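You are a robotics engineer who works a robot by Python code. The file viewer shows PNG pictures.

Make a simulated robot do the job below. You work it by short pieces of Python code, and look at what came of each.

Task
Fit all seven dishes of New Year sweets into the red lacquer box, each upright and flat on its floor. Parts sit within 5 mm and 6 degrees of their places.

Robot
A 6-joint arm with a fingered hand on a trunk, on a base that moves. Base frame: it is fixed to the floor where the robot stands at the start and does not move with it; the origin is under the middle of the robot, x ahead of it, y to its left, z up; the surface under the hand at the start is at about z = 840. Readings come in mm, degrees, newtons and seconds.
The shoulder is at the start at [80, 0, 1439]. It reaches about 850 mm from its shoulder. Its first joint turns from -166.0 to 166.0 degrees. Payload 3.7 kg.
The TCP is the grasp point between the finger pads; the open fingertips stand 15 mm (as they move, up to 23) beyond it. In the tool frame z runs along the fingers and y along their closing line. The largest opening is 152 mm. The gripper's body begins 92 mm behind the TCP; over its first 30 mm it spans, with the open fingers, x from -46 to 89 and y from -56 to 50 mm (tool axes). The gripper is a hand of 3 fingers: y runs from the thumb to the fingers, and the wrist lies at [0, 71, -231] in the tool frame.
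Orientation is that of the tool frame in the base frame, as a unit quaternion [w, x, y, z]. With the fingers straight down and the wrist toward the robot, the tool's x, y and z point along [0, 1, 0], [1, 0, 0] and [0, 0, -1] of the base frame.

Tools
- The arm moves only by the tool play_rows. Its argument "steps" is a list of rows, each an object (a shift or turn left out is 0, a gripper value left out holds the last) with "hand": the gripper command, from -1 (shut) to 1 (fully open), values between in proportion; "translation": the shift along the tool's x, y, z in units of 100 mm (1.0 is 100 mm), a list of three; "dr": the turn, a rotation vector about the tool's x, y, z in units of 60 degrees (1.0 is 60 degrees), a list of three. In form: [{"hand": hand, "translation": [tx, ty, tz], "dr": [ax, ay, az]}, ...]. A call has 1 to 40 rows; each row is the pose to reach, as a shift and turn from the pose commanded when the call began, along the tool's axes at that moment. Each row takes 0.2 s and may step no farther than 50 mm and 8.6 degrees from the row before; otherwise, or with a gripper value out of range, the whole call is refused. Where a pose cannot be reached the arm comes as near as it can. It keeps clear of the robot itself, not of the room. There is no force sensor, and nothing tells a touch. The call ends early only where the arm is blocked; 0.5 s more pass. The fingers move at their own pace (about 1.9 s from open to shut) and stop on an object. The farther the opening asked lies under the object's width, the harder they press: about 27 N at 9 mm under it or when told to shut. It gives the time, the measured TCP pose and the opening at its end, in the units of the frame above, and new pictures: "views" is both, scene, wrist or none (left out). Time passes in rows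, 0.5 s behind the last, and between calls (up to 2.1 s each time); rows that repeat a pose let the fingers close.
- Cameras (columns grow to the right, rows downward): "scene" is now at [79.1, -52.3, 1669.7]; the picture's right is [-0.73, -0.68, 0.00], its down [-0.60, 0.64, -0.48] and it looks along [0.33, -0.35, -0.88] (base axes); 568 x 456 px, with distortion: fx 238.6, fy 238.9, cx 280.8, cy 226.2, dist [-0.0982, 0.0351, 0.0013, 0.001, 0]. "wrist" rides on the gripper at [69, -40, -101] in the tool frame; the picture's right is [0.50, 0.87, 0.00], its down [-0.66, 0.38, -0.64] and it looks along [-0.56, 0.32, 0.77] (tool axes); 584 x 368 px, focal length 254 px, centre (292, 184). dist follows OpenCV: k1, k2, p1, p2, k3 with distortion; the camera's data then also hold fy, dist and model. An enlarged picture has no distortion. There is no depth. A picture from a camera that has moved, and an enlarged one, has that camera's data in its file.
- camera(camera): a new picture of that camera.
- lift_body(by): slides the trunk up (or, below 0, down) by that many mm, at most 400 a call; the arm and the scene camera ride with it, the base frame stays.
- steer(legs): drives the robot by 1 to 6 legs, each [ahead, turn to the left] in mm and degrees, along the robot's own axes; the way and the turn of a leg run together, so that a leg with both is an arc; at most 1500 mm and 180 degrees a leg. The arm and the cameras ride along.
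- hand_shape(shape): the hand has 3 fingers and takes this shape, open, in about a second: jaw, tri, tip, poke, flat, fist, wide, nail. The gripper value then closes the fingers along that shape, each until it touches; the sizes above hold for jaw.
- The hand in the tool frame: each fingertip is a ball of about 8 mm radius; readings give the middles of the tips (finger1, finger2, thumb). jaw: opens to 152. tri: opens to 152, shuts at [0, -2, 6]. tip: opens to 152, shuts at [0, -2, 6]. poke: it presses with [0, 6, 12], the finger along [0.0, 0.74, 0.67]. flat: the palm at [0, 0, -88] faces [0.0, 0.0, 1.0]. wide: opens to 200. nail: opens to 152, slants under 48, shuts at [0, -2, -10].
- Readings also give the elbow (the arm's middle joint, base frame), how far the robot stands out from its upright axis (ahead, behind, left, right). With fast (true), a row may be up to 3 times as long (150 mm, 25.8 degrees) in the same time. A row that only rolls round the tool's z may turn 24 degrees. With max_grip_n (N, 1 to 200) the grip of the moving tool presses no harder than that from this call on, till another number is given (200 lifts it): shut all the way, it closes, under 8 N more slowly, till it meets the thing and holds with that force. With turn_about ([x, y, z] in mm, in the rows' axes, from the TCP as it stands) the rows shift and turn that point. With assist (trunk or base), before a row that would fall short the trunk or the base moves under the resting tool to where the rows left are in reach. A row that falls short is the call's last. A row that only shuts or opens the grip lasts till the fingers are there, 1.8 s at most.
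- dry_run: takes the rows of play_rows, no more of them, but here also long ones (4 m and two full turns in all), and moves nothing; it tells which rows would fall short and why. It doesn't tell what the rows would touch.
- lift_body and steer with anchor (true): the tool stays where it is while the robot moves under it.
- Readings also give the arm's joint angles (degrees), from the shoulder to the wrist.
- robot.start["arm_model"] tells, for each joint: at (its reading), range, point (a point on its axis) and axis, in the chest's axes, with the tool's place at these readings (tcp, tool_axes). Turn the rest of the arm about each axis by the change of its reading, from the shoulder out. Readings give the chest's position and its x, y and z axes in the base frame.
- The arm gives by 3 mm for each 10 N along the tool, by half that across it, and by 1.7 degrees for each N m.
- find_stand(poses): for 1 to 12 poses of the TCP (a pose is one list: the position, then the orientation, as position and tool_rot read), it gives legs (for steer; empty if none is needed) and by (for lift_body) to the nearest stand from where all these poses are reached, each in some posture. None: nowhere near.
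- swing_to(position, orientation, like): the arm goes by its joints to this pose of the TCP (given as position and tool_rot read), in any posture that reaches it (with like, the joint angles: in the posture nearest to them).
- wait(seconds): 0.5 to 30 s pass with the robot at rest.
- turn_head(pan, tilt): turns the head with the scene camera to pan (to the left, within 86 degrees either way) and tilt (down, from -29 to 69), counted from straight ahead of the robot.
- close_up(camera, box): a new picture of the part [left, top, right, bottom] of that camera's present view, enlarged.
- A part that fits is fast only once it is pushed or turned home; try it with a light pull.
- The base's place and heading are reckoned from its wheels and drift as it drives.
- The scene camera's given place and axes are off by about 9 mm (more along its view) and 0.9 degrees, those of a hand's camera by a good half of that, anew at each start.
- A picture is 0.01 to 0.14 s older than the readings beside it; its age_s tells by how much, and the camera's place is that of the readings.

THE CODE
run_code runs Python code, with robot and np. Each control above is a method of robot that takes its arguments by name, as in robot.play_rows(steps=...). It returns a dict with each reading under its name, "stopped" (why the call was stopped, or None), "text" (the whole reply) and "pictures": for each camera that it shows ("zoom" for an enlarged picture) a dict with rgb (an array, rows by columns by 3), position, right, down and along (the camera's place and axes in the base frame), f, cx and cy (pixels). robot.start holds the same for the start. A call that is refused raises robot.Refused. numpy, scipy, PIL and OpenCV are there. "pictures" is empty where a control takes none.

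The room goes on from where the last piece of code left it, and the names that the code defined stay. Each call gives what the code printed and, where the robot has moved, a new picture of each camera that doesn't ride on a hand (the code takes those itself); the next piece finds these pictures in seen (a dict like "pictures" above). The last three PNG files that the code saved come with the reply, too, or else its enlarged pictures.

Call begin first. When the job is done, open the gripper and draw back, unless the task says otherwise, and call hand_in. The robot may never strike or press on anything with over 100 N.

Request:
begin()

```text
The code runs in /workdir/runs/start0.
time_s: 0.0
position: [531.8, -275.3, 1078.7]
tool_rot: [-0.001, 0.707, 0.707, 0.0]
gripper_width: 152.0
shape: jaw
fingertips: [[72.7, 42.2, 6.2], [-73.8, 41.7, 6.1], [0.3, -84.3, 4.7]]
joint angles: [27.7, 76.1, 0.0, 3.8, -19.3, -115.2, -30.4]
elbow: [377.2, -153.9, 1389.9]
trunk travel left (down, up): [-799.0, 41.0]
robot x, y, heading: [-0.2, -1.9, 0.3]
stands out: [664.0, 268.0, 304.0, 360.0]
chest position: [0.9, 0.1, 1438.1]
chest axes: [[1.0, 0.0, 0.0], [0.0, 1.0, 0.0001], [0.0, -0.0001, 1.0]]
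head pan, tilt: [-46.8, 61.1]
at 0 s; pictures: scene
```

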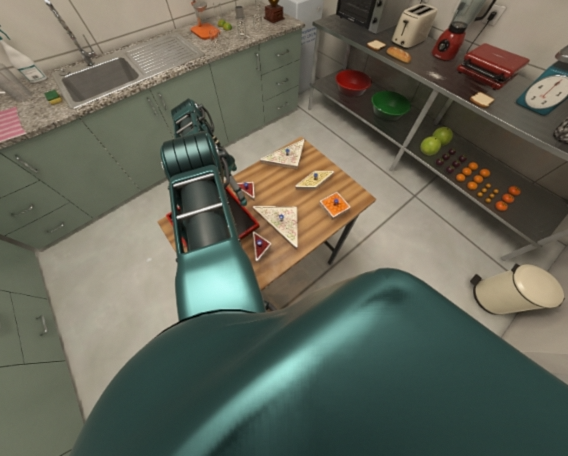

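```python
import json
print({k:v for k,v in robot.start.items() if k not in('pictures',)})
from PIL import Image
def save(p,name,s=1):
    im=Image.fromarray(p['rgb'])
    if s!=1: im=im.resize((int(im.width*s),int(im.height*s)),Image.LANCZOS)
    im.save(name)
r=robot.camera(camera='wrist'); w=r['pictures']['wrist']; print({k:v for k,v in w.items() if k!='rgb'})
save(w,'w.png',2)
r=robot.close_up(camera='scene',box=[150,110,390,302]); z=r['pictures']['zoom']; save(z,'z.png'); print({k:v for k,v in z.items() if k!='rgb'}, z['rgb'].shape)
```

```text
{'stopped': None, 'text': 'time_s: 0.0\nposition: [531.8, -275.3, 1078.7]\ntool_rot: [-0.001, 0.707, 0.707, 0.0]\ngripper_width: 152.0\nshape: jaw\nfingertips: [[72.7, 42.2, 6.2], [-73.8, 41.7, 6.1], [0.3, -84.3, 4.7]]\njoint angles: [27.7, 76.1, 0.0, 3.8, -19.3, -115.2, -30.4]\nelbow: [377.2, -153.9, 1389.9]\ntrunk travel left (down, up): [-799.0, 41.0]\nrobot x, y, heading: [-0.2, -1.9, 0.3]\nstands out: [664.0, 268.0, 304.0, 360.0]\nchest position: [0.9, 0.1, 1438.1]\nchest axes: [[1.0, 0.0, 0.0], [0.0, 1.0, 0.0001], [0.0, -0.0001, 1.0]]\nhead pan, tilt: [-46.8, 61.1]', 'time_s': 0.0, 'position': [531.8, -275.3, 1078.7], 'tool_rot': [-0.001, 0.707, 0.707, 0.0], 'gripper_width': 152.0, 'shape': 'jaw', 'fingertips': [[72.7, 42.2, 6.2], [-73.8, 41.7, 6.1], [0.3, -84.3, 4.7]], 'joint angles': [27.7, 76.1, 0.0, 3.8, -19.3, -115.2, -30.4], 'elbow': [377.2, -153.9, 1389.9], 'trunk travel left (down, up)': [-799.0, 41.0], 'robot x, y, heading': [-0.2, -1.9, 0.3], 'stands out': [664.0, 268.0, 304.0, 360.0], 'chest position': [0.9, 0.1, 1438.1], 'chest axes': [[1.0, 0.0, 0.0], [0.0, 1.0, 0.0001], [0.0, -0.0001, 1.0]], 'head pan, tilt': [-46.8, 61.1], 'arm_model': {'at': [27.72, 76.07, 0.0, 3.79, -19.29, -115.17, -30.39], 'range': [[-164.0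, 164.0], [-66.0, 124.0], [0.0, 0.0], [2.0, 147.0], [-164.0, 164.0], [-115.0, 55.0], [-172.0, 172.0]], 'point': [[79.9, 0.2, 98.3], [79.9, 0.2, 0.1], [167.9, -46.1, -24.6], [380.7, -157.9, -48.0], [448.2, -193.3, -97.3], [603.3, -274.8, -128.6], [558.3, -274.8, -182.2]], 'axis': [[0.0, -0.0001, -1.0], [-0.4651, -0.8852, 0.0001], [0.0, 0.0, 0.0], [-0.4651, -0.8852, 0.0001], [0.8714, -0.4579, -0.1759], [-0.3876, -0.8626, 0.3252], [-0.6427, -0.0001, -0.7661]], 'slides': [False, False, False, False, False, False, False], 'tcp': [532.6, -274.9, -359.2], 'tool_axes': [[0.0, 1.0, -0.0002], [1.0, 0.0, 0.0001], [0.0001, -0.0002, -1.0]]}}
{'position': array([ 491.9, -205.8, 1181.2]), 'right': array([0.8659, 0.5001, 0.0022]), 'down': array([ 0.3815, -0.6634,  0.6438]), 'along': array([ 0.3234, -0.5566, -0.7653]), 'f': 254.2, 'cx': 292.0, 'cy': 184.0, 'age_s': 0.027}
{'position': array([  79.1,  -52.3, 1669.7]), 'right': array([-0.7287, -0.6848,  0.    ]), 'down': array([-0.5997,  0.6382, -0.4828]), 'along': array([ 0.3306, -0.3518, -0.8757]), 'f': 539.2, 'cx': 311.0, 'cy': 275.9, 'age_s': 0.043} (453, 568, 3)
at 0 s; pictures: w.png, z.png
```

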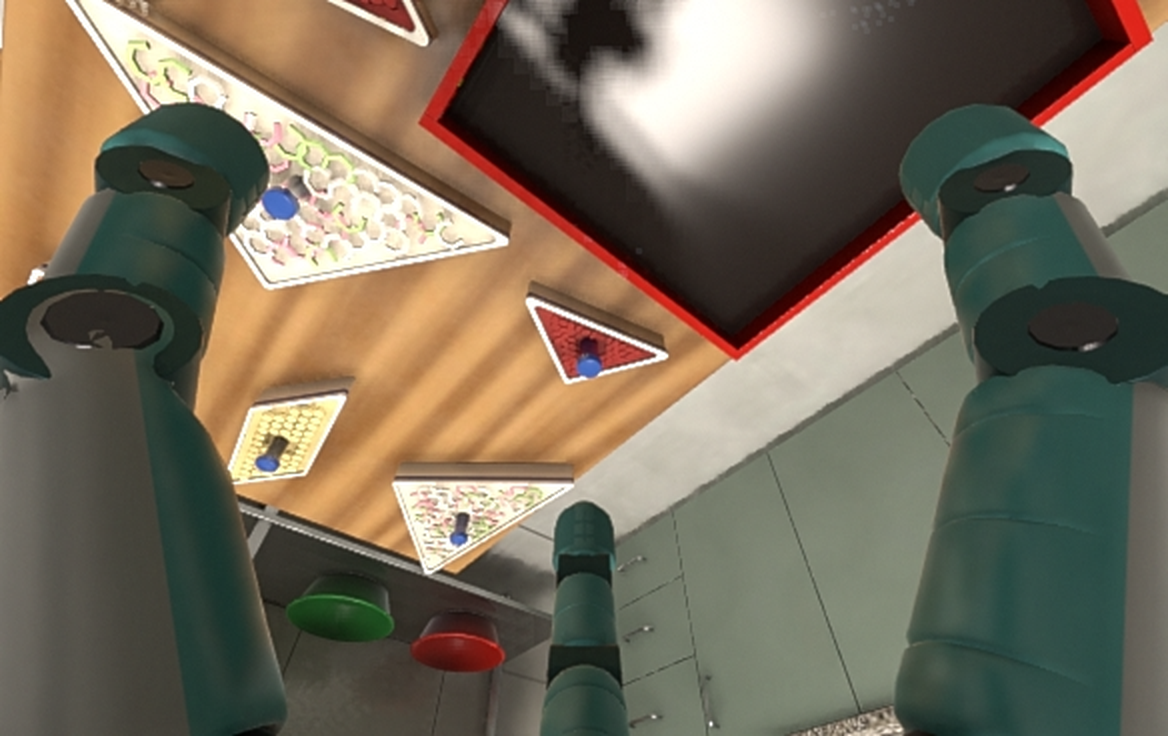

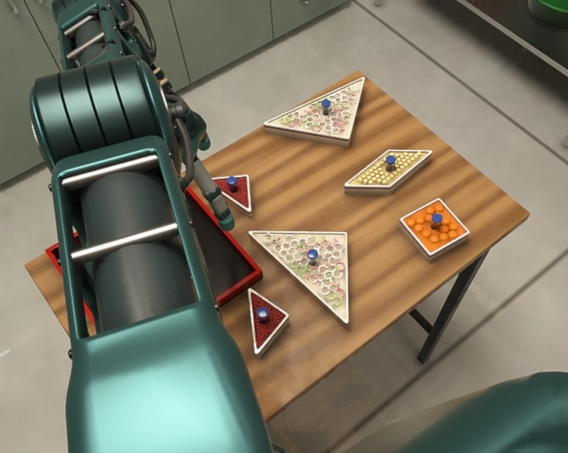

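```python
import cv2, time
from scipy.spatial.transform import Rotation as Rot
np.set_printoptions(precision=2,suppress=True,linewidth=160)
def q2R(q): return Rot.from_quat([q[1],q[2],q[3],q[0]]).as_matrix()
def R2q(R):
    q=Rot.from_matrix(R).as_quat(); return [float(q[3]),float(q[0]),float(q[1]),float(q[2])]
def ray(p,u,v):
    if 'dist' in p and p['dist'] is not None:
        K=np.array([[p['f'],0,p['cx']],[0,p.get('fy',p['f']),p['cy']],[0,0,1]])
        x,y=cv2.undistortPoints(np.array([[[u,v]]],float),K,np.array(p['dist'],float))[0,0]
    else: x=(u-p['cx'])/p['f']; y=(v-p['cy'])/p['f']
    return x*np.array(p['right'])+y*np.array(p['down'])+np.array(p['along'])
def hit(p,u,v,z):
    d=ray(p,u,v); o=np.array(p['position']); return o+d*(z-o[2])/d[2]
for n,(u,v) in dict(L1=(312,255),L2=(326,103),S1=(264,314),S2=(232,182),P=(391,160),Q=(437,218),c1=(360,71),c2=(529,214),c3=(26,264),b1=(262,273)).items():
    print(n,hit(z,u,v,880 if n[0] not in 'cb' else 840))
print({k:v for k,v in robot.start['pictures']['scene'].items() if k!='rgb'})
r=robot.dry_run(steps=[{"translation":[3,0,-0.5]}]); print(r['text'])
```

```text
L1 [ 403.92 -400.44  880.  ]
L2 [ 629.71 -682.73  880.  ]
S1 [ 384.41 -266.7   880.  ]
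S2 [ 619.58 -414.03  880.  ]
P [ 438.58 -656.48  880.  ]
Q [ 294.5  -608.59  880.  ]
c1 [ 669.13 -839.23  840.  ]
c2 [ 185.13 -762.3   840.  ]
c3 [778.31 -56.07 840.  ]
b1 [ 459.26 -330.74  840.  ]
{'position': array([  79.1,  -52.3, 1669.7]), 'right': array([-0.73, -0.68,  0.  ]), 'down': array([-0.6 ,  0.64, -0.48]), 'along': array([ 0.33, -0.35, -0.88]), 'f': 238.6, 'cx': 280.8, 'cy': 226.2, 'fy': 238.9, 'dist': array([-0.1 ,  0.04,  0.  ,  0.  ,  0.  ]), 'model': 'radial', 'age_s': 0.043}
would fall short: row 1 (row 1: joint 3, 5 at its end (1 is at the shoulder); short by 299.0 mm and 0.0 degrees; no clear posture reaches the last pose from here; with assist the robot looks for a place from which the rows are in reach)
fingertips at the last pose, as now bent (base frame): [[575.0, 98.0, 1123.0], [575.0, -48.0, 1123.0], [449.0, 25.0, 1123.0]]
at 0 s; pictures: scene
```

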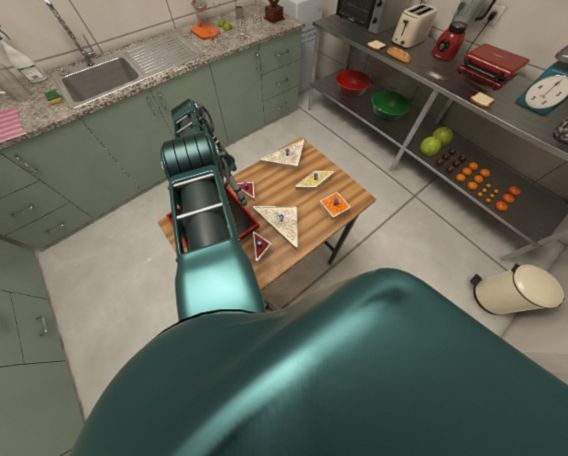

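```python
AM=robot.start['arm_model']
from scipy.optimize import least_squares
A0=np.array(AM['at']); RNG=np.array(AM['range']); PT=np.array(AM['point']); AX=np.array(AM['axis'])
IDX=[0,1,3,4,5,6]
T0=np.array(AM['tcp']); R0=np.array(AM['tool_axes']).T
print(R0, q2R(robot.start['tool_rot']))
def fk(q,all=False):
    R=np.eye(3); t=np.zeros(3); pts=[]
    for i in IDX:
        a=AX[i]/np.linalg.norm(AX[i]); Ri=Rot.from_rotvec(a*np.radians(q[i]-A0[i])).as_matrix()
        ti=PT[i]-Ri@PT[i]
        pts.append(R@PT[i]+t)
        t=R@ti+t; R=R@Ri
    if all: return R@T0+t,R@R0,np.array(pts)
    return R@T0+t,R@R0
def ik(p,R,q0,chest):
    def f(x):
        q=np.zeros(7); q[IDX]=x
        pp,RR=fk(q)
        return np.r_[pp+chest-p, 300*Rot.from_matrix(RR@R.T).as_rotvec()]
    lo=RNG[IDX,0]-0.3; hi=RNG[IDX,1]+0.3
    s=least_squares(f,np.clip(np.array(q0)[IDX],lo+1e-3,hi-1e-3),bounds=(lo,hi),max_nfev=60)
    q=np.zeros(7); q[IDX]=s.x
    return q,np.linalg.norm(s.fun)
def Rdown(yaw):
    # yaw: rotation about base z from the start orientation
    return Rot.from_euler('z',yaw,degrees=True).as_matrix()@np.array([[0,1,0],[1,0,0],[0,0,-1.]])
for cz in (1438,1300,1200,1100):
  print('chest',cz)
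  for p in ([550,-200,880],[550,-200,980],[400,-400,880],[630,-680,880],[300,-600,880]):
    out=[]
    for yaw in range(-180,180,30):
        best=min([ik(np.array(p),Rdown(yaw),q0,np.array([0,0,cz])) for q0 in ([30,60,0,60,0,-80,0],[30,60,0,60,0,-80,120],[30,60,0,60,0,-80,-120])],key=lambda a:a[1])
        out.append('%4d'%best[1])
    print(p,' '.join(out))
```

```text
[[ 0.  1.  0.]
 [ 1.  0. -0.]
 [-0.  0. -1.]] [[ 0.  1. -0.]
 [ 1.  0.  0.]
 [ 0. -0. -1.]]
chest 1438
[550, -200, 880]    0    0    0   21   39   47   44   30    8    0    0    0
[550, -200, 980]    0    0    0    0    4   13    9    0    0    0    0    0
[400, -400, 880]    0    0   21   39   48   45   32   11    0    0    0    0
[630, -680, 880]  248  268  289  306  315  313  300  281  259  241  232  235
[300, -600, 880]   77  101  122  135  137  128  109   85   62   46   44   56
chest 1300
[550, -200, 880]    0    0    0    4    3    3    0   10    0    0    0    2
[550, -200, 980]    0    0    5   43   26   48   38   31   32    0    0   10
[400, -400, 880]    0    0    1    3    4    1    9    0    0    0    0    0
[630, -680, 880]  205  227  251  271  281  278  264  242  218  198  187  190
[300, -600, 880]   31   59   82   96   98   88   67   41   15    0    0    7
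chest 1200
[550, -200, 880]    0    0    5   43   26   48   38   31   32    0    0   10
[550, -200, 980]    0    2   48   48   75  109   95   51   63   21    0   18
[400, -400, 880]    0    0   42   24   46   38   29   34    0    0    3    0
[630, -680, 880]  187  211  236  257  267  265  250  226  200  179  168  171
[300, -600, 880]   14   42   66   82   84   72   51   23    0    0    0    0
chest 1100
[550, -200, 880]    0    2   48   48   75  109   95   51   63   21    0   18
[550, -200, 980]   24   38   67   56  120  163  145   84   54   52   28   32
[400, -400, 880]    0   44   48   71  107   97   52   61   22    0   12    0
[630, -680, 880]  179  204  231  253  264  261  245  221  194  171  160  163
[300, -600, 880]    8   37   62   86   92   70   46   18    0    0    0    0
at 0 s; pictures: none, as the robot has not moved
```

```python
S={}
def upd(r):
    S['r']=r; S['p']=np.array(r['position'],float); S['R']=q2R(r['tool_rot']); S['q']=np.array(r['joint angles']); S['chest']=np.array(r['chest position']); S['CA']=np.array(r['chest axes']).T
    S['w']=r['gripper_width']; S['tips']=np.array(r['fingertips']); S['base']=r['robot x, y, heading']
    return r
upd(robot.start)
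def st():
    r=S['r']; print('t',r['time_s'],'p',S['p'],'yaw %.1f'%yawof(S['R']),'z',S['R'][:,2],'w',S['w'],'q',S['q'],'chest',S['chest'],'base',S['base'],'stopped',r['stopped'])
def yawof(R): return np.degrees(np.arctan2(R[1,1],R[0,1]))
def rows_for(poses,hand=None,step=40,astep=7):
    p0,R0_=S['p'],S['R']; rows=[]; pa,Ra=p0,R0_
    for (pb,Rb) in poses:
        pb=np.array(pb,float)
        rv=Rot.from_matrix(Ra.T@Rb).as_rotvec()
        n=max(1,int(np.ceil(max(np.linalg.norm(pb-pa)/step,np.degrees(np.linalg.norm(rv))/astep))))
        for k in range(1,n+1):
            p=pa+(pb-pa)*k/n; R=Ra@Rot.from_rotvec(rv*k/n).as_matrix()
            row={'translation':[float(x) for x in R0_.T@(p-p0)/100],'dr':[float(x) for x in np.degrees(Rot.from_matrix(R0_.T@R).as_rotvec())/60]}
            if hand is not None: row['hand']=float(hand)
            rows.append(row)
        pa,Ra=pb,Rb
    return rows
def go(poses,hand=None,step=40,astep=7,dry=True,**kw):
    rows=rows_for(poses,hand,step,astep)
    assert len(rows)<=40,len(rows)
    if dry:
        d=robot.dry_run(steps=rows)
        if 'would fall short' in d['text']:
            print(d['text']); raise RuntimeError('short')
    r=upd(robot.play_rows(steps=rows,**kw))
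    if r['stopped']: print('STOPPED',r['stopped'])
    return r
def Rz(a): return Rot.from_euler('z',a,degrees=True).as_matrix()
sh=np.array([80,0,0.])
poses=[(sh+Rz(a)@(S['p']-sh)+[0,0,-10],Rz(a)@S['R']) for a in range(5,51,5)]
print(robot.dry_run(steps=rows_for(poses,step=48))['text'])
r=go(poses,step=48); st(); print(r['text'])
r=robot.close_up(camera='scene',box=[140,110,390,310]); z=r['pictures']['zoom']; save(z,'z.png',2)
```

```text
every row is in reach
fingertips at the last pose, as now bent (base frame): [[553.0, 249.0, 1063.0], [665.0, 155.0, 1063.0], [528.0, 105.0, 1063.0]]
t 2.8 p [ 581.6  169.2 1069.5] yaw 50.2 z [ 0.01  0.   -1.  ] w 152.0 q [ -22.3   74.8    0.     4.5  -19.2 -114.3  -30.2] chest [   0.5   -0.8 1438. ] base [-0.2, -1.9, 0.3] stopped None
time_s: 2.8
position: [581.6, 169.2, 1069.5]
tool_rot: [0.002, 0.34, 0.94, 0.003]
gripper_width: 152.0
shape: jaw
fingertips: [[72.7, 42.2, 6.2], [-73.8, 41.7, 6.1], [0.3, -84.3, 4.7]]
joint angles: [-22.3, 74.8, 0.0, 4.5, -19.2, -114.3, -30.2]
elbow: [391.2, 130.7, 1383.6]
joints allow a turn about the tool's z of: [0.0, -10.0]
trunk travel left (down, up): [-799.0, 41.0]
robot x, y, heading: [-0.2, -1.9, 0.3]
stands out: [684.0, 268.0, 304.0, 304.0]
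chest position: [0.5, -0.8, 1438.0]
chest axes: [[1.0, -0.0001, -0.0004], [0.0001, 1.0, 0.001], [0.0004, -0.001, 1.0]]
head pan, tilt: [-46.8, 61.1]
at 3 s; pictures: scene, z.png
```

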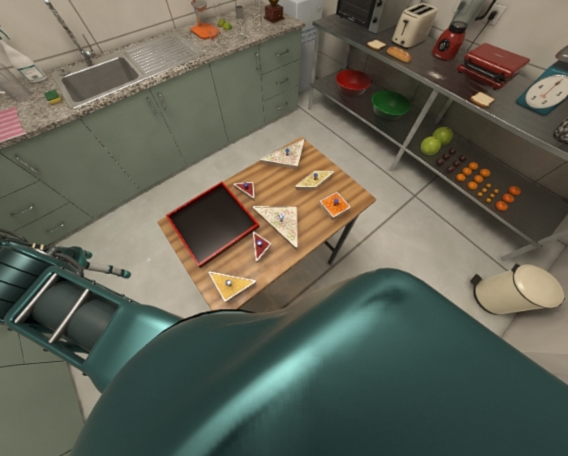

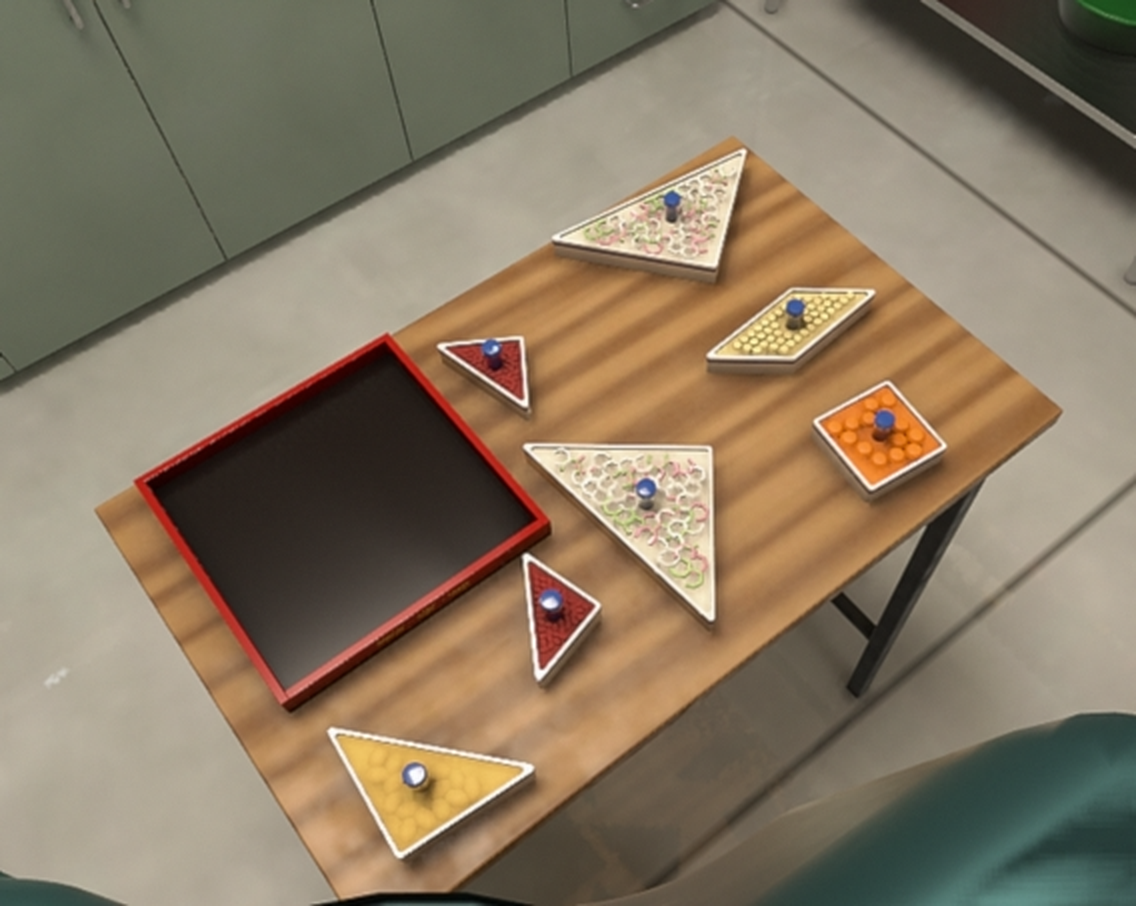

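```python
Z={}
for n,b in dict(box=[160,175,275,270],a=[200,225,295,305],b=[225,170,320,250]).items():
    Z[n]=robot.close_up(camera='scene',box=b)['pictures']['zoom']; save(Z[n],f'z_{n}.png',2); print(n,Z[n]['rgb'].shape,Z[n]['f'])
```

```text
box (453, 568, 3) 1106.9
a (453, 568, 3) 1326.3
b (453, 568, 3) 1339.3
at 3 s; pictures: z_box.png, z_a.png, z_b.png
```

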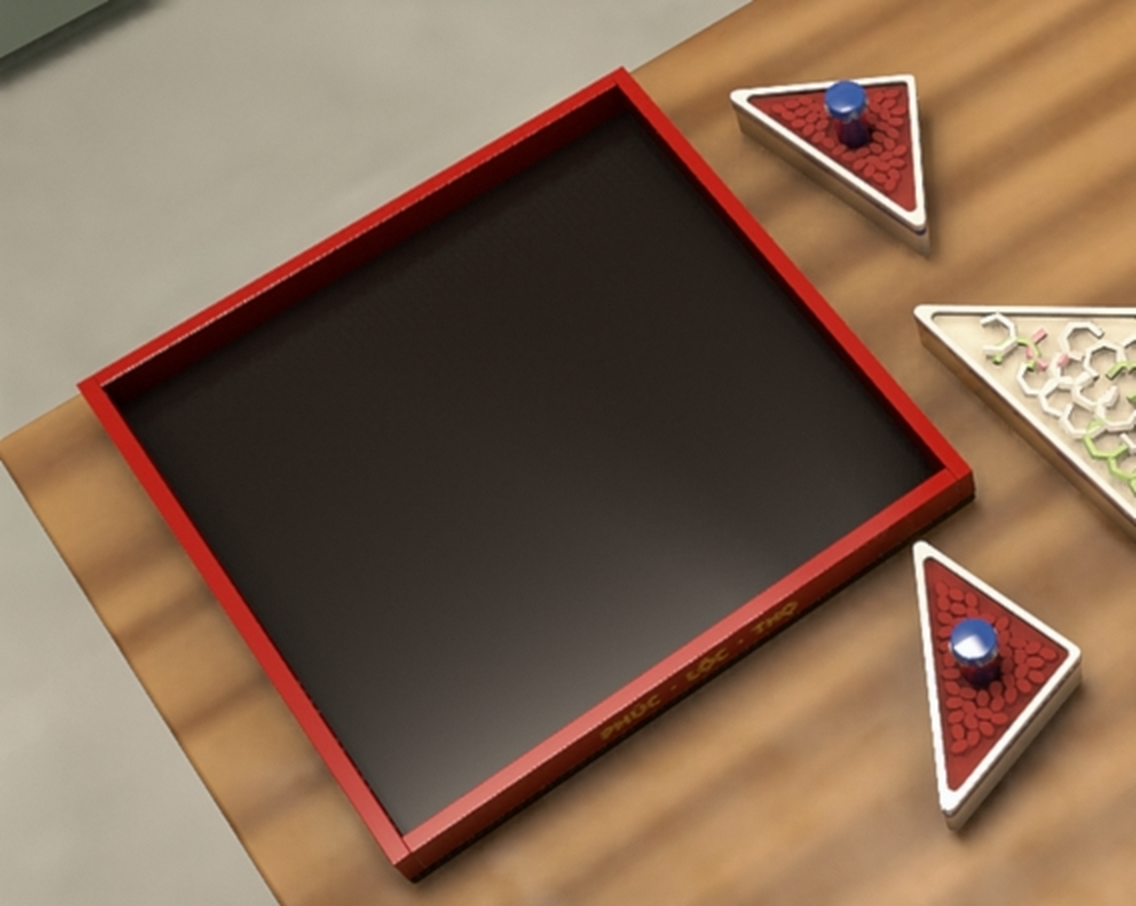

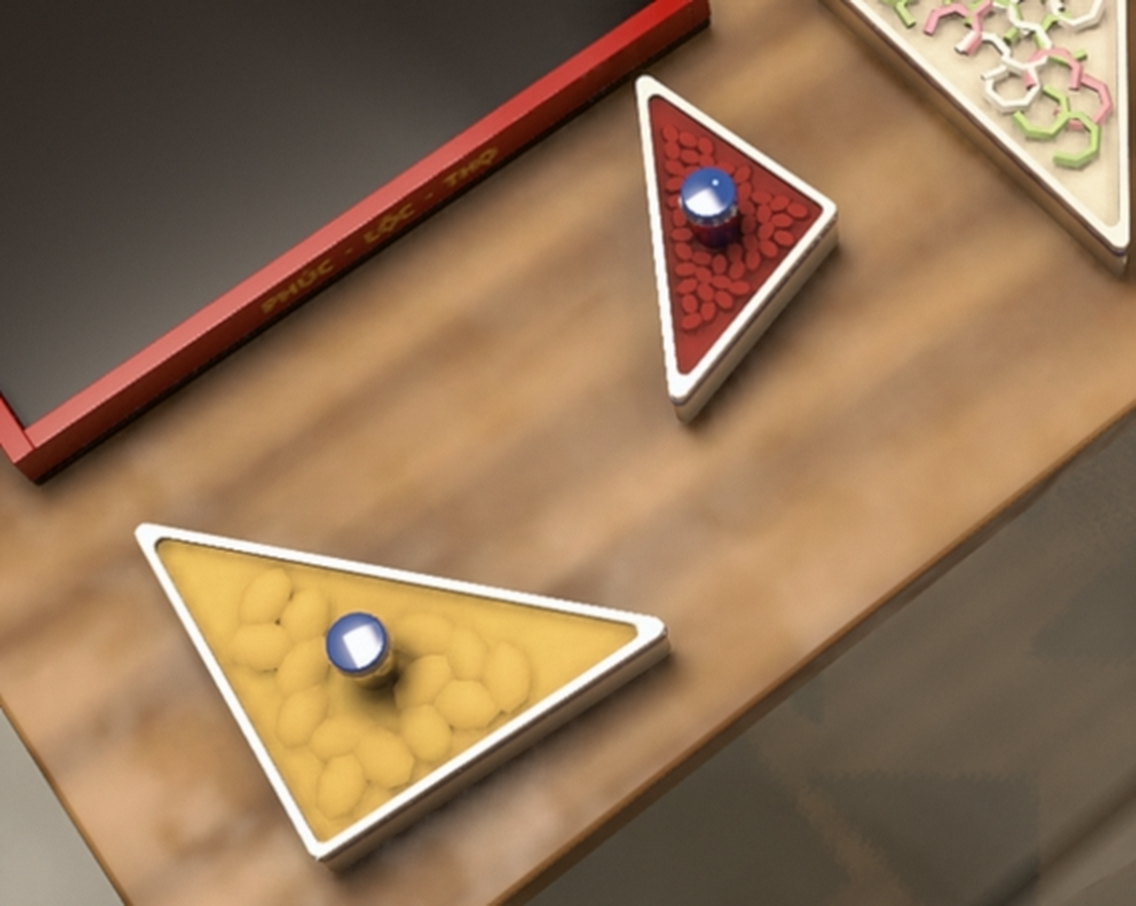

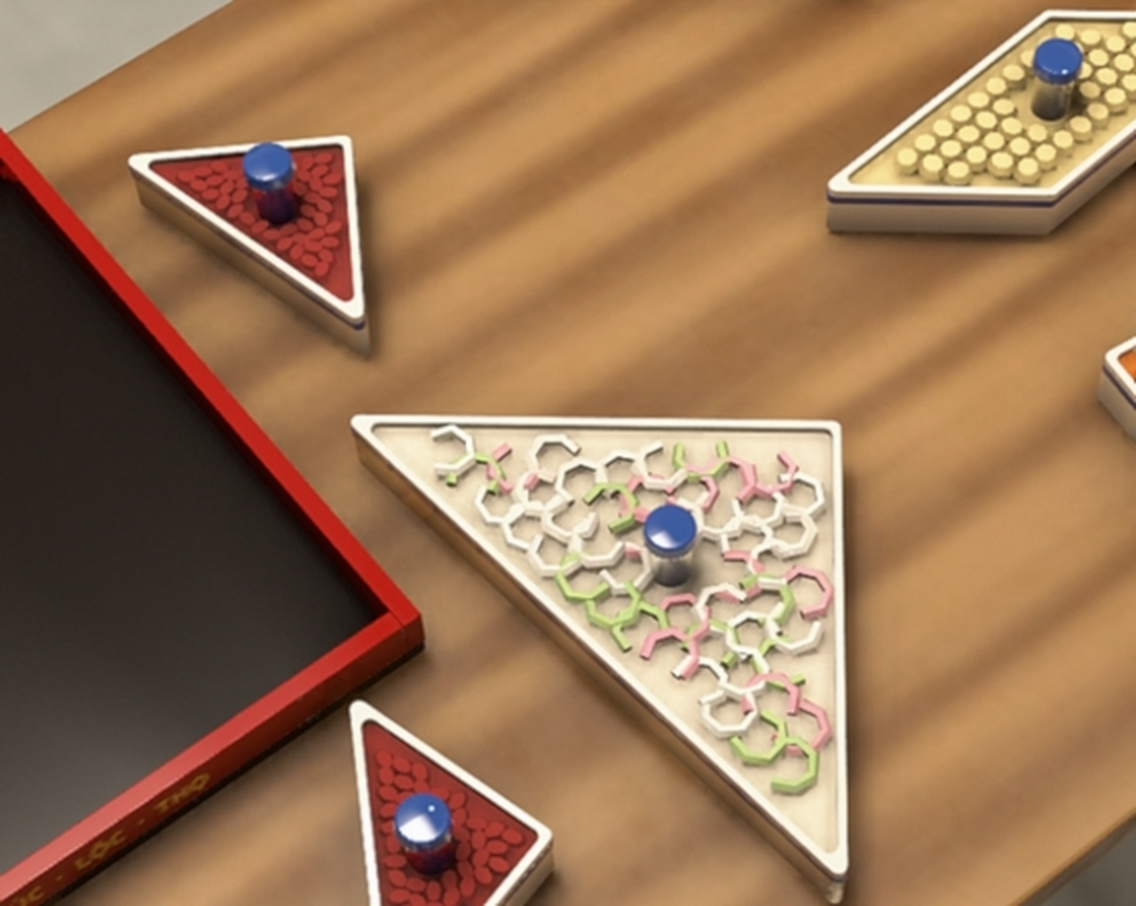

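```python
for n,b in dict(c=[250,125,340,197],d=[285,160,365,224]).items():
    Z[n]=robot.close_up(camera='scene',box=b)['pictures']['zoom']; save(Z[n],f'z_{n}.png',2); print(n,Z[n]['rgb'].shape,Z[n]['f'])
def H2(p,u,v,z): return hit(p,(u-0.5)/2,(v-0.5)/2,z)
def poly(p,pts,z):
    P=np.array([H2(p,u,v,z)[:2] for u,v in pts]); print(P.round(1).tolist(),'edges',np.linalg.norm(P-np.roll(P,-1,0),axis=1)); return P
poly(Z['box'],[(101,386),(617,83),(947,468),(404,840)],868)
poly(Z['box'],[(78,384),(622,66),(972,470),(398,868)],868)
poly(Z['a'],[(130,521),(682,623),(319,862)],864)
poly(Z['a'],[(635,68),(840,207),(674,412)],864)
poly(Z['b'],[(343,415),(841,421),(850,884)],864)
poly(Z['b'],[(120,158),(351,135),(366,330)],864)
for zz in (835,840,845): print(H2(Z['box'],972,497,zz),H2(Z['box'],413,880,zz))
```

```text
c (453, 568, 3) 1455.8
d (453, 568, 3) 1656.6
[[747.8, -100.2], [714.3, -355.5], [457.3, -318.2], [490.9, -64.0]] edges [257.52 259.69 256.4  259.44]
[[755.7, -94.1], [720.3, -363.6], [449.1, -324.7], [483.6, -55.7]] edges [271.79 274.05 271.22 274.88]
[[445.9, -68.7], [296.4, -164.7], [323.0, -41.7]] edges [177.71 125.79 125.86]
[[446.9, -287.8], [359.1, -298.5], [347.5, -210.5]] edges [ 88.42  88.69 125.85]
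[[530.1, -364.2], [397.8, -484.9], [276.1, -351.3]] edges [179.09 180.72 254.3 ]
[[677.1, -386.7], [621.0, -454.6], [551.0, -395.6]] edges [ 88.06  91.57 126.37]
[ 454.74 -326.52  835.  ] [491.93 -56.75 835.  ]
[ 452.49 -324.89  840.  ] [489.46 -56.73 840.  ]
[ 450.24 -323.25  845.  ] [486.99 -56.71 845.  ]
at 3 s; pictures: z_c.png, z_d.png
```

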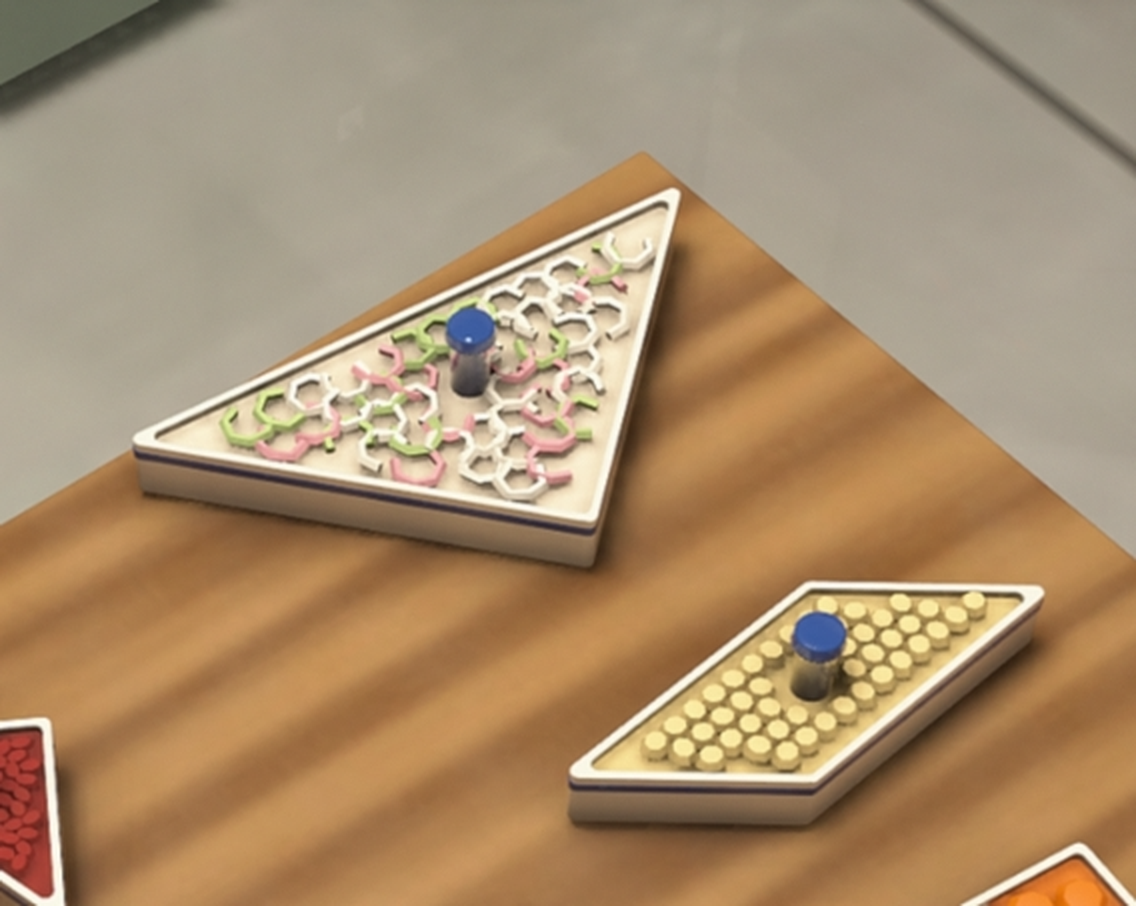

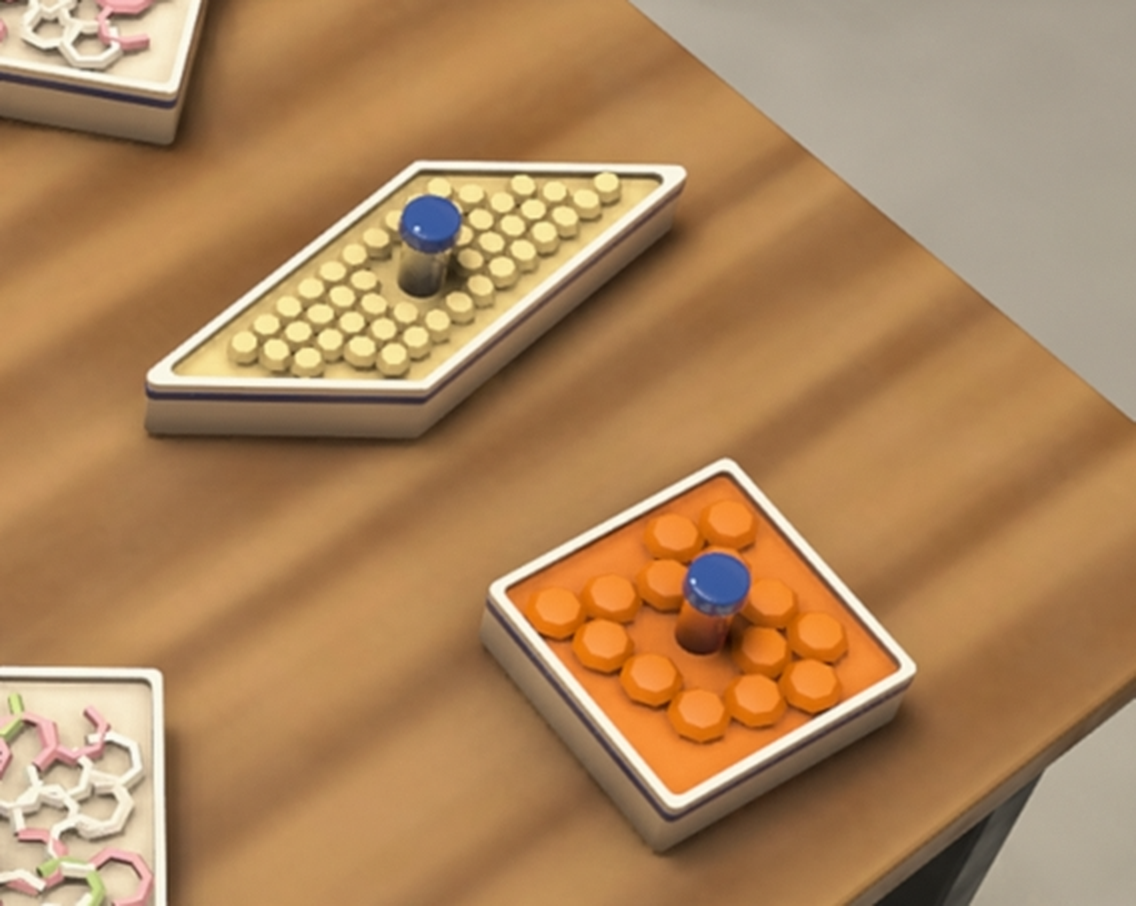

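```python
poly(Z['c'],[(120,441),(684,181),(597,524)],864)
poly(Z['d'],[(141,387),(416,161),(694,166),(428,392)],864)
poly(Z['d'],[(486,589),(728,456),(919,669),(673,813)],864)
poly(z,[(95,511),(734,137),(1063,411),(447,893),(335,893)],840)
t0=time.time()
seeds=[[0,60,0,60,0,-80,0],[0,60,0,60,0,-40,120],[0,60,0,60,0,-40,-120],[0,60,0,60,60,-60,-90],[0,60,0,60,-60,-60,90]]
for dz in (-560,-500,-440,-380,-320):
  print('dz',dz)
  for rad in (300,380,460,520,580,640):
    out=[]
    for yaw in range(0,181,30):
        best=min([ik(np.array([80+rad,0,dz]),Rdown(yaw),q0,np.zeros(3)) for q0 in seeds[:3]],key=lambda a:a[1])
        out.append('%4d'%best[1])
    print(rad,' '.join(out))
print(time.time()-t0)
```

```text
[[697.5, -563.1], [634.3, -813.7], [540.3, -654.2]] edges [258.47 185.16 181.69]
[[470.6, -557.5], [466.7, -685.1], [400.9, -744.1], [405.5, -616.0]] edges [127.69  88.34 128.14  87.53]
[[346.9, -571.1], [324.2, -659.1], [237.6, -635.2], [260.1, -547.2]] edges [90.87 89.83 90.78 90.06]
[[777.6, -52.1], [673.1, -837.5], [184.2, -764.4], [284.7, -50.1], [347.5, 8.9]] edges [792.35 494.29 721.31  86.18 434.38]
dz -560
300   81   69   26    0    0    0   17
380   32   30    0    0    0    0   21
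460   13    8    0    0    0    0   22
520   54   49   33   10    0    0   20
580   96   91   75   52   27    7    8
640  139  133  118   95   71   52   46
dz -500
300  114  118   67    1    0    0   21
380   61   68   45    0    0    0   25
460    6   11    0    0    0    0   27
520   33   27   10    0    0    0   26
580   76   70   53   29    2    0   22
640  120  114   97   73   47   27   24
dz -440
300  140  144  106   38    0    0   27
380   83   89   88   18    0    0   31
460   26   32   39    0    0    0   32
520   15    9    0    0    0    0   31
580   59   53   35   10    0    0   28
640  104   98   80   55   28    7   14
dz -380
300  173  172  142   74   14    0   34
380  112  111  123   54    0    0   37
460   49   47   66   19    0    0   37
520    6    2   18    0    0    0   35
580   47   40   22    0    0    0   33
640   92   86   68   42   14    0   22
dz -320
300  210  204  178  110   54   23   42
380  148  140  137   88   29    0   41
460   85   73   75   52    0    0   40
520   44   24   29   12    0    0   39
580   45   33   13    0    0    0   37
640   86   78   59   33    5    0   31
56.23339056968689
at 3 s; pictures: none, as the robot has not moved
```

```python
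def rotv(a,deg):
    a=a/np.linalg.norm(a); t=np.radians(deg); K=np.array([[0,-a[2],a[1]],[a[2],0,-a[0]],[-a[1],a[0],0]]); return np.eye(3)+np.sin(t)*K+(1-np.cos(t))*K@K
AXn=[a/np.linalg.norm(a) if np.linalg.norm(a)>0 else a for a in AX]
WT=R0.T@(PT[5]-T0); SH=PT[1].copy()
L1=np.linalg.norm(PT[3]-SH); L2=np.linalg.norm(PT[5]-PT[3])
def pit(v): return np.degrees(np.arctan2(-v[2],np.hypot(v[0],v[1])))
P1=pit(PT[3]-SH); P2=pit(PT[5]-PT[3]); print(WT,L1,L2,P1,P2)
sg=np.sign(pit(rotv(AXn[1],1)@(PT[3]-SH))-P1); sg2=np.sign(pit(rotv(AXn[3],1)@(PT[5]-PT[3]))-P2); print(sg,sg2)
def wrap(a): return (a+180)%360-180
def sub1(a,p,q):
    p=p-a*(a@p); q=q-a*(a@q); return np.degrees(np.arctan2(a@np.cross(p,q),p@q))
def ika(p,R):
    # p,R in chest frame; returns list of (q, margin)
    W=p+R@WT-SH; d=np.linalg.norm(W)
    if d>L1+L2: return []
    q=np.zeros(7); q[0]=A0[0]-(np.degrees(np.arctan2(W[1],W[0]))-np.degrees(np.arctan2(PT[5][1]-SH[1],PT[5][0]-SH[0])))
    b=np.degrees(np.arccos(np.clip((d*d-L1*L1-L2*L2)/(2*L1*L2),-1,1)))
    al=np.degrees(np.arctan2(L2*np.sin(np.radians(b)),L1+L2*np.cos(np.radians(b))))
    p1=pit(W)-al
    q[1]=A0[1]+sg*(p1-P1); q[3]=A0[3]+sg2*(b-(P2-P1))
    R3=rotv(AXn[0],q[0]-A0[0])@rotv(AXn[1],q[1]-A0[1])@rotv(AXn[3],q[3]-A0[3])
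    M=R3.T@R@R0.T
    a4,a5,a6=AXn[4],AXn[5],AXn[6]; v=M@a6; out=[]
    c=a4@a5; al_=(c*(a5@a6)-a4@v)/(c*c-1); be=(c*(a4@v)-a5@a6)/(c*c-1); cr=np.cross(a4,a5)
    g2=(1-al_**2-be**2-2*al_*be*c)/(cr@cr)
    if g2<0: g2=0
    for s in (1,-1):
        zz=al_*a4+be*a5+s*np.sqrt(g2)*cr
        t5=sub1(a5,a6,zz); t4=sub1(a4,zz,v)
        N=(rotv(a4,t4)@rotv(a5,t5)).T@M; t6=sub1(a6,a5,N@a5)
        qq=q.copy(); qq[4]=wrap(A0[4]+t4); qq[5]=wrap(A0[5]+t5); qq[6]=wrap(A0[6]+t6)
        m=np.minimum(qq-RNG[:,0],RNG[:,1]-qq)[IDX].min()
        out.append((qq,m))
    return out
print(ika(S['CA'].T@(S['p']-S['chest']),S['CA'].T@S['R']),S['q'])
for dz in (-600,-560,-520,-480,-440,-400,-360,-320):
  print('dz',dz,'   '+' '.join('%4d'%y for y in range(0,181,15)))
  for rad in (340,400,440,470,500,530,560,590,620,650):
    out=[]
    for yaw in range(0,181,15):
        s=[m for q,m in ika(np.array([80+rad,0,dz]),Rdown(yaw)) if q[5]<0]
        out.append('%4d'%s[0] if s and s[0]>0 else '   .')
    print('      ',rad,' '.join(out))
```

```text
[   0.05   70.72 -230.59] 343.205273852253 264.031683704816 8.056489243730876 17.774191523619884
-1.0 -1.0
[(array([ -22.26,   75.46,    0.  ,    3.21,  -19.17, -113.59,  -30.09]), np.float64(1.2104667264984323)), (array([-22.26,  75.46,   0.  ,   3.21, 160.82, 113.59, 149.91]), np.float64(-58.58519063215954))] [ -22.3   74.8    0.     4.5  -19.2 -114.3  -30.2]
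dz -600       0   15   30   45   60   75   90  105  120  135  150  165  180
       340    .    .    .    .    .    .    .    .    .    .    .    .    .
       400    .    .    .    .    .    .    .    .    .    .    .    .    .
       440    .    .    .    .    2    .    .    .    .    .    .    .    .
       470    .    .    .    .    .    .    .    .    .    .    .    .    .
       500    .    .    .    .    .    .    .    .    .    .    .    .    .
       530    .    .    .    .    .    .    .    .    .    .    .    .    .
       560    .    .    .    .    .    .    .    .    .    .    .    .    .
       590    .    .    .    .    .    .    .    .    .    .    .    .    .
       620    .    .    .    .    .    .    .    .    .    .    .    .    .
       650    .    .    .    .    .    .    .    .    .    .    .    .    .
dz -560       0   15   30   45   60   75   90  105  120  135  150  165  180
       340    .    .    .    .    .    .    .    .    .    .    .    .    .
       400    .    .    .    .    .    .    .    .    .    .    .    .    .
       440    .    4    .    .    .    .    .    .    .    .    .    .    .
       470    .    .    .    .    5    .    .    .    .    .    .    .    .
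       500    .    .    .    .    .    .    .    .    .    .    .    .    .
       530    .    .    .    .    .    .    .    .    .    .    .    .    .
       560    .    .    .    .    .    .    .    .    .    .    .    .    .
       590    .    .    .    .    .    .    .    .    .    .    .    .    .
       620    .    .    .    .    .    .    .    .    .    .    .    .    .
       650    .    .    .    .    .    .    .    .    .    .    .    .    .
dz -520       0   15   30   45   60   75   90  105  120  135  150  165  180
       340    .    .    .    .    .    .    .    .    .    .    .    .    .
       400    .    .    .    .    .    .    .    .    .    .    .    .    .
       440    .    .    .    .    .    .    .    .    .    .    .    .    .
       470    .    .    4    .    .    .    .    .    .    .    .    .    .
       500    .    .    .    .    .    .    .    .    .    .    .    .    .
       530    .    .    .    .    .    .    .    .    .    .    .    .    .
       560    .    .    .    .    .    .    .    .    .    .    .    .    .
       590    .    .    .    .    .    .    .    .    .    .    .    .    .
       620    .    .    .    .    .    .    .    .    .    .    .    .    .
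       650    .    .    .    .    .    .    .    .    .    .    .    .    .
dz -480       0   15   30   45   60   75   90  105  120  135  150  165  180
       340    .    .    .    .    .    .    .    .    .    .    .    .    .
       400    .    .    .    .    .    .    .    .    .    .    .    .    .
       440    .    .    .    .    .    .    .    .    .    .    .    .    .
       470    .    .    .    .    .    .    .    .    .    .    .    .    .
       500    .    .    .    4    .    .    .    .    .    .    .    .    .
       530    .    .    .    .    .    5    .    .    .    .    .    .    .
       560    .    .    .    .    .    .    .    .    .    .    .    .    .
       590    .    .    .    .    .    .    .    .    .    .    .    .    .
       620    .    .    .    .    .    .    .    .    .    .    .    3    .
       650    .    .    .    .    .    .    .    .    .    .    .    .    .
dz -440       0   15   30   45   60   75   90  105  120  135  150  165  180
       340    .    .    .    .    .    .    .    .    .    .    .    .    .
       400    .    .    .    .    .    .    .    .    .    .    .    .    .
       440    .    .    .    .    .    .    .    .    .    .    .    .    .
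       470    .    .    .    .    .    .    .    .    .    .    .    .    .
       500    .    2    .    .    .    .    .    .    .    .    .    .    .
       530    .    .    .    .    4    .    .    .    .    .    .    .    .
       560    .    .    .    .    .    .    .    .    .    .    .    .    .
       590    .    .    .    .    .    .    .    .    .    .    .    .    .
       620    .    .    .    .    .    .    .    .    .    .    .    .    .
       650    .    .    .    .    .    .    .    .    .    .    .    .    .
dz -400       0   15   30   45   60   75   90  105  120  135  150  165  180
       340    .    .    .    .    .    .    .    .    .    .    .    .    .
       400    .    .    .    .    .    .    .    .    .    .    .    .    .
       440    .    .    .    .    .    .    .    .    .    .    .    .    .
       470    .    .    .    .    .    .    .    .    .    .    .    .    .
       500    .    .    .    .    .    .    .    .    .    .    .    .    .
       530    .    .    .    5    .    .    .    .    .    .    .    .    .
       560    .    .    .    .    .    5    .    .    .    .    .    .    .
       590    .    .    .    .    .    .    .    .    .    .    .    .    .
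       620    .    .    .    .    .    .    .    .    .    .    .    .    .
       650    .    .    .    .    .    .    .    .    .    .    .    4    .
dz -360       0   15   30   45   60   75   90  105  120  135  150  165  180
       340    .    .    .    .    .    .    .    .    .    .    .    .    .
       400    .    .    .    .    .    .    .    .    .    .    .    .    .
       440    .    .    .    .    .    .    .    .    .    .    .    .    .
       470    .    .    .    .    .    .    .    .    .    .    .    .    .
       500    .    .    .    .    .    .    .    .    .    .    .    .    .
       530    .    .    .    .    .    .    .    .    .    .    .    .    .
       560    .    .    .    .    .    .    .    .    .    .    .    .    .
       590    .    .    .    .    .    .    .    .    .    .    .    .    .
       620    .    .    .    .    .    .    .    .    .    .    .    .    .
       650    .    .    .    .    .    .    .    .    .    .    .    .    .
dz -320       0   15   30   45   60   75   90  105  120  135  150  165  180
       340    .    .    .    .    .    .    .    .    .    .    .    .    .
       400    .    .    .    .    .    .    .    .    .    .    .    .    .
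       440    .    .    .    .    .    .    .    .    .    .    .    .    .
       470    .    .    .    .    .    .    .    .    .    .    .    .    .
       500    .    .    .    .    .    .    .    .    .    .    .    .    .
       530    .    .    .    .    .    .    .    .    .    .    .    .    .
       560    .    .    .    .    2    .    .    .    .    .    .    .    .
       590    .    .    .    .    .    .    .    .    .    .    .    .    .
       620    .    .    .    .    .    .    .    .    .    .    .    .    .
       650    .    .    .    .    .    .    .    .    .    .    .    .    .
at 3 s; pictures: none, as the robot has not moved
```

```python
def ika(p,R):
    W=p+R@WT-SH; d=np.linalg.norm(W)
    if d>L1+L2: return []
    out=[]
    for sb in (-1,1):
        q=np.zeros(7); q[0]=A0[0]-(np.degrees(np.arctan2(W[1],W[0]))-np.degrees(np.arctan2(PT[5][1]-SH[1],PT[5][0]-SH[0])))
        b=sb*np.degrees(np.arccos(np.clip((d*d-L1*L1-L2*L2)/(2*L1*L2),-1,1)))
        if b>13: continue
        al=np.degrees(np.arctan2(L2*np.sin(np.radians(b)),L1+L2*np.cos(np.radians(b))))
        p1=pit(W)-al
        q[1]=A0[1]+sg*(p1-P1); q[3]=A0[3]+sg2*(b-(P2-P1))
        R3=rotv(AXn[0],q[0]-A0[0])@rotv(AXn[1],q[1]-A0[1])@rotv(AXn[3],q[3]-A0[3])
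        M=R3.T@R@R0.T
        a4,a5,a6=AXn[4],AXn[5],AXn[6]; v=M@a6
        c=a4@a5; al_=(c*(a5@a6)-a4@v)/(c*c-1); be=(c*(a4@v)-a5@a6)/(c*c-1); cr=np.cross(a4,a5)
        g2=max(0,(1-al_**2-be**2-2*al_*be*c)/(cr@cr))
        for s in (1,-1):
            zz=al_*a4+be*a5+s*np.sqrt(g2)*cr
            t5=sub1(a5,a6,zz); t4=sub1(a4,zz,v)
            N=(rotv(a4,t4)@rotv(a5,t5)).T@M; t6=sub1(a6,a5,N@a5)
            qq=q.copy(); qq[4]=wrap(A0[4]+t4); qq[5]=wrap(A0[5]+t5); qq[6]=wrap(A0[6]+t6)
            m=np.minimum(qq-RNG[:,0],RNG[:,1]-qq)[IDX].min()
            out.append((qq,m))
    return out
for dz in (-680,-640,-600,-560,-520,-480,-440,-400,-360):
  print('dz',dz,'   '+' '.join('%4d'%y for y in range(0,181,15)))
  for rad in (280,340,400,440,470,500,530,560,590,620,650):
    out=[]
    for yaw in range(0,181,15):
        s=[m for q,m in ika(np.array([80+rad,0,dz]),Rdown(yaw)) if q[5]<0]
        out.append('%4d'%s[0] if s and s[0]>0 else '   .')
    if any(o!='   .' for o in out): print('      ',rad,' '.join(out))
```

```text
dz -680       0   15   30   45   60   75   90  105  120  135  150  165  180
       280    6    6    8   11   16   21   29   37   47   58   49   24    .
       340    .    .   21   21   23   27   33   41   50   60   47   23    .
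       400    .    .    .    .    .    .   19   36   44   51   48   23    .
       440    .    .    .    .    .    .    .    .    .   32   39   26    .
       470    .    .    .    .    .    .    .    .    .    .    .   24    .
dz -640       0   15   30   45   60   75   90  105  120  135  150  165  180
       280    .    .    .    2    7   13   21   30   40   51   42   20    .
       340    2    3    4    7   12   17   25   33   43   52   40   18    .
       400    .    .    .    .   23   26   31   38   47   56   40   18    .
       440    .    .    .    .    .    .   20   37   46   53   42   19    .
       470    .    .    .    .    .    .    .    .   28   40   45   20    .
       500    .    .    .    .    .    .    .    .    .    .   27   25    .
dz -600       0   15   30   45   60   75   90  105  120  135  150  165  180
       280    .    .    .    .    .    6   14   23   33   43   37   16    .
       340    .    .    .    .    3   10   17   26   35   45   35   15    .
       400    4    4    5    7   10   16   22   30   39   48   35   15    .
       440    .    .    .    .   20   23   28   35   43   51   36   15    .
       470    .    .    .    .    .    .   26   40   47   54   37   16    .
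       500    .    .    .    .    .    .    .    .   32   43   40   17    .
       530    .    .    .    .    .    .    .    .    .    .   31   20    .
dz -560       0   15   30   45   60   75   90  105  120  135  150  165  180
       280    .    .    .    .    .    .    7   17   26   36   33   14    .
       340    .    .    .    .    .    2   11   19   29   38   31   12    .
       400    .    .    .    .    1    8   15   23   32   40   31   12    .
       440    .    7    5    5    8   13   20   27   35   43   31   12    .
       470    .    .    .    .   17   20   24   31   39   46   32   13    .
       500    .    .    .    .    .    .   25   36   43   50   34   13    .
       530    .    .    .    .    .    .    .    .   32   43   36   15    .
       560    .    .    .    .    .    .    .    .    .    .   30   18    .
dz -520       0   15   30   45   60   75   90  105  120  135  150  165  180
       280    .    .    .    .    .    .    1   10   20   28   25   11    .
       340    .    .    .    .    .    .    4   13   22   30   27   10    .
       400    .    .    .    .    .    1    9   17   25   33   27   10    .
       440    .    .    .    .    .    5   13   20   28   36   28   10    .
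       470    .    .    5    3    6   10   16   24   31   39   28   10    .
       500    .    .    .    .    .   18   22   28   35   42   29   11    .
       530    .    .    .    .    .    .    .   35   40   47   31   12    .
       560    .    .    .    .    .    .    .    .   26   40   34   13    .
       590    .    .    .    .    .    .    .    .    .    .   23   16    .
dz -480       0   15   30   45   60   75   90  105  120  135  150  165  180
       280    .    .    .    .    .    .    .    3   12   20   18    9    .
       340    .    .    .    .    .    .    .    6   15   23   24    8    .
       400    .    .    .    .    .    .    2   11   19   26   24    8    .
       440    .    .    .    .    .    .    6   14   22   29   24    8    .
       470    .    .    .    .    .    3   10   17   25   32   25    9    .
       500    .    .    .    6    5    9   14   21   28   35   26    9    .
       530    .    .    .    .    .   17   21   26   33   39   27   10    .
       560    .    .    .    .    .    .    .   28   39   45   29   11    .
       590    .    .    .    .    .    .    .    .    .   32   33   13    .
       620    .    .    .    .    .    .    .    .    .    .    .   18    .
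dz -440       0   15   30   45   60   75   90  105  120  135  150  165  180
       280    .    .    .    .    .    .    .    .    5   13   12    7    .
       340    .    .    .    .    .    .    .    0    8   15   20    6    .
       400    .    .    .    .    .    .    .    5   12   19   21    6    .
       440    .    .    .    .    .    .    1    8   16   22   21    7    .
       470    .    .    .    .    .    .    4   11   19   25   22    7    .
       500    .    .    .    .    .    2    8   15   22   28   23    8    .
       530    .    .    .    .    9    9   14   20   26   32   24    8    .
       560    .    .    .    .    .    .   23   26   32   37   26    9    .
       590    .    .    .    .    .    .    .    .   33   44   28   10    .
       620    .    .    .    .    .    .    .    .    .    .   31   12    .
dz -400       0   15   30   45   60   75   90  105  120  135  150  165  180
       280    .    .    .    .    .    .    .    .    .    5    6    4    .
       340    .    .    .    .    .    .    .    .    1    8   13    4    .
       400    .    .    .    .    .    .    .    .    6   12   17    5    .
       440    .    .    .    .    .    .    .    3   10   16   18    5    .
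       470    .    .    .    .    .    .    .    6   13   19   19    6    .
       500    .    .    .    .    .    .    3   10   16   22   20    6    .
       530    .    .    .    0    .    2    8   14   20   26   22    7    .
       560    .    .    .    .    .   15   15   20   25   31   23    8    .
       590    .    .    .    .    .    .    .   29   32   37   25    9    .
       620    .    .    .    .    .    .    .    .    .   32   28   10    .
       650    .    .    .    .    .    .    .    .    .    .    .   15    .
dz -360       0   15   30   45   60   75   90  105  120  135  150  165  180
       280    .    .    .    .    .    .    .    .    .    .    0    .    .
       340    .    .    .    .    .    .    .    .    .    0    4    2    .
       400    .    .    .    .    .    .    .    .    0    5    9    3    .
       440    .    .    .    .    .    .    .    .    4    9   13    4    .
       470    .    .    .    .    .    .    .    1    7   12   16    4    .
       500    .    .    .    .    .    .    .    5   11   16   18    5    .
       530    .    .    .    .    .    .    2    9   15   20   19    5    .
       560    .    .    .    .    .    5    9   14   20   25   21    6    .
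       590    .    .    .    .    .    .    .   22   26   31   23    7    .
       620    .    .    .    .    .    .    .    .   26   39   25    9    .
       650    .    .    .    .    .    .    .    .    .    .   23   11    .
at 3 s; pictures: none, as the robot has not moved
```

```python
def solve(p,R):
    s=[(q,m) for q,m in ika(S['CA'].T@(np.array(p,float)-S['chest']),S['CA'].T@R) if q[5]<0]
    return max(s,key=lambda a:a[1]) if s else (None,-99)
def swing(p,R):
    q,m=solve(p,R); assert m>0,m
    return upd(robot.swing_to(position=[float(x) for x in p],orientation=R2q(R),like=[float(x) for x in q]))
p=np.array([560,260,1060.]); R=Rdown(28-125); print(solve(p,R))
r=swing(p,R); st()
w=robot.camera(camera='wrist')['pictures']['wrist']; save(w,'w.png',2); print({k:v for k,v in w.items() if k!='rgb'})
```

```text
(array([-22.  ,  42.51,   0.  ,  72.86,  34.2 , -92.7 , 127.68]), np.float64(22.29975118443761))
t 6.5 p [ 560.   260.6 1059.8] yaw -97.1 z [ 0. -0. -1.] w 152.0 q [-21.9  42.4   0.   73.   34.2 -92.5 127.6] chest [   0.6   -0.3 1438.1] base [-0.2, -1.9, 0.3] stopped None
{'position': array([ 632.6,  291.5, 1160.9]), 'right': array([ 0.39, -0.92,  0.  ]), 'down': array([-0.71, -0.3 ,  0.64]), 'along': array([-0.59, -0.25, -0.77]), 'f': 254.2, 'cx': 292.0, 'cy': 184.0, 'age_s': 0.048}
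at 6 s; pictures: scene, w.png
```

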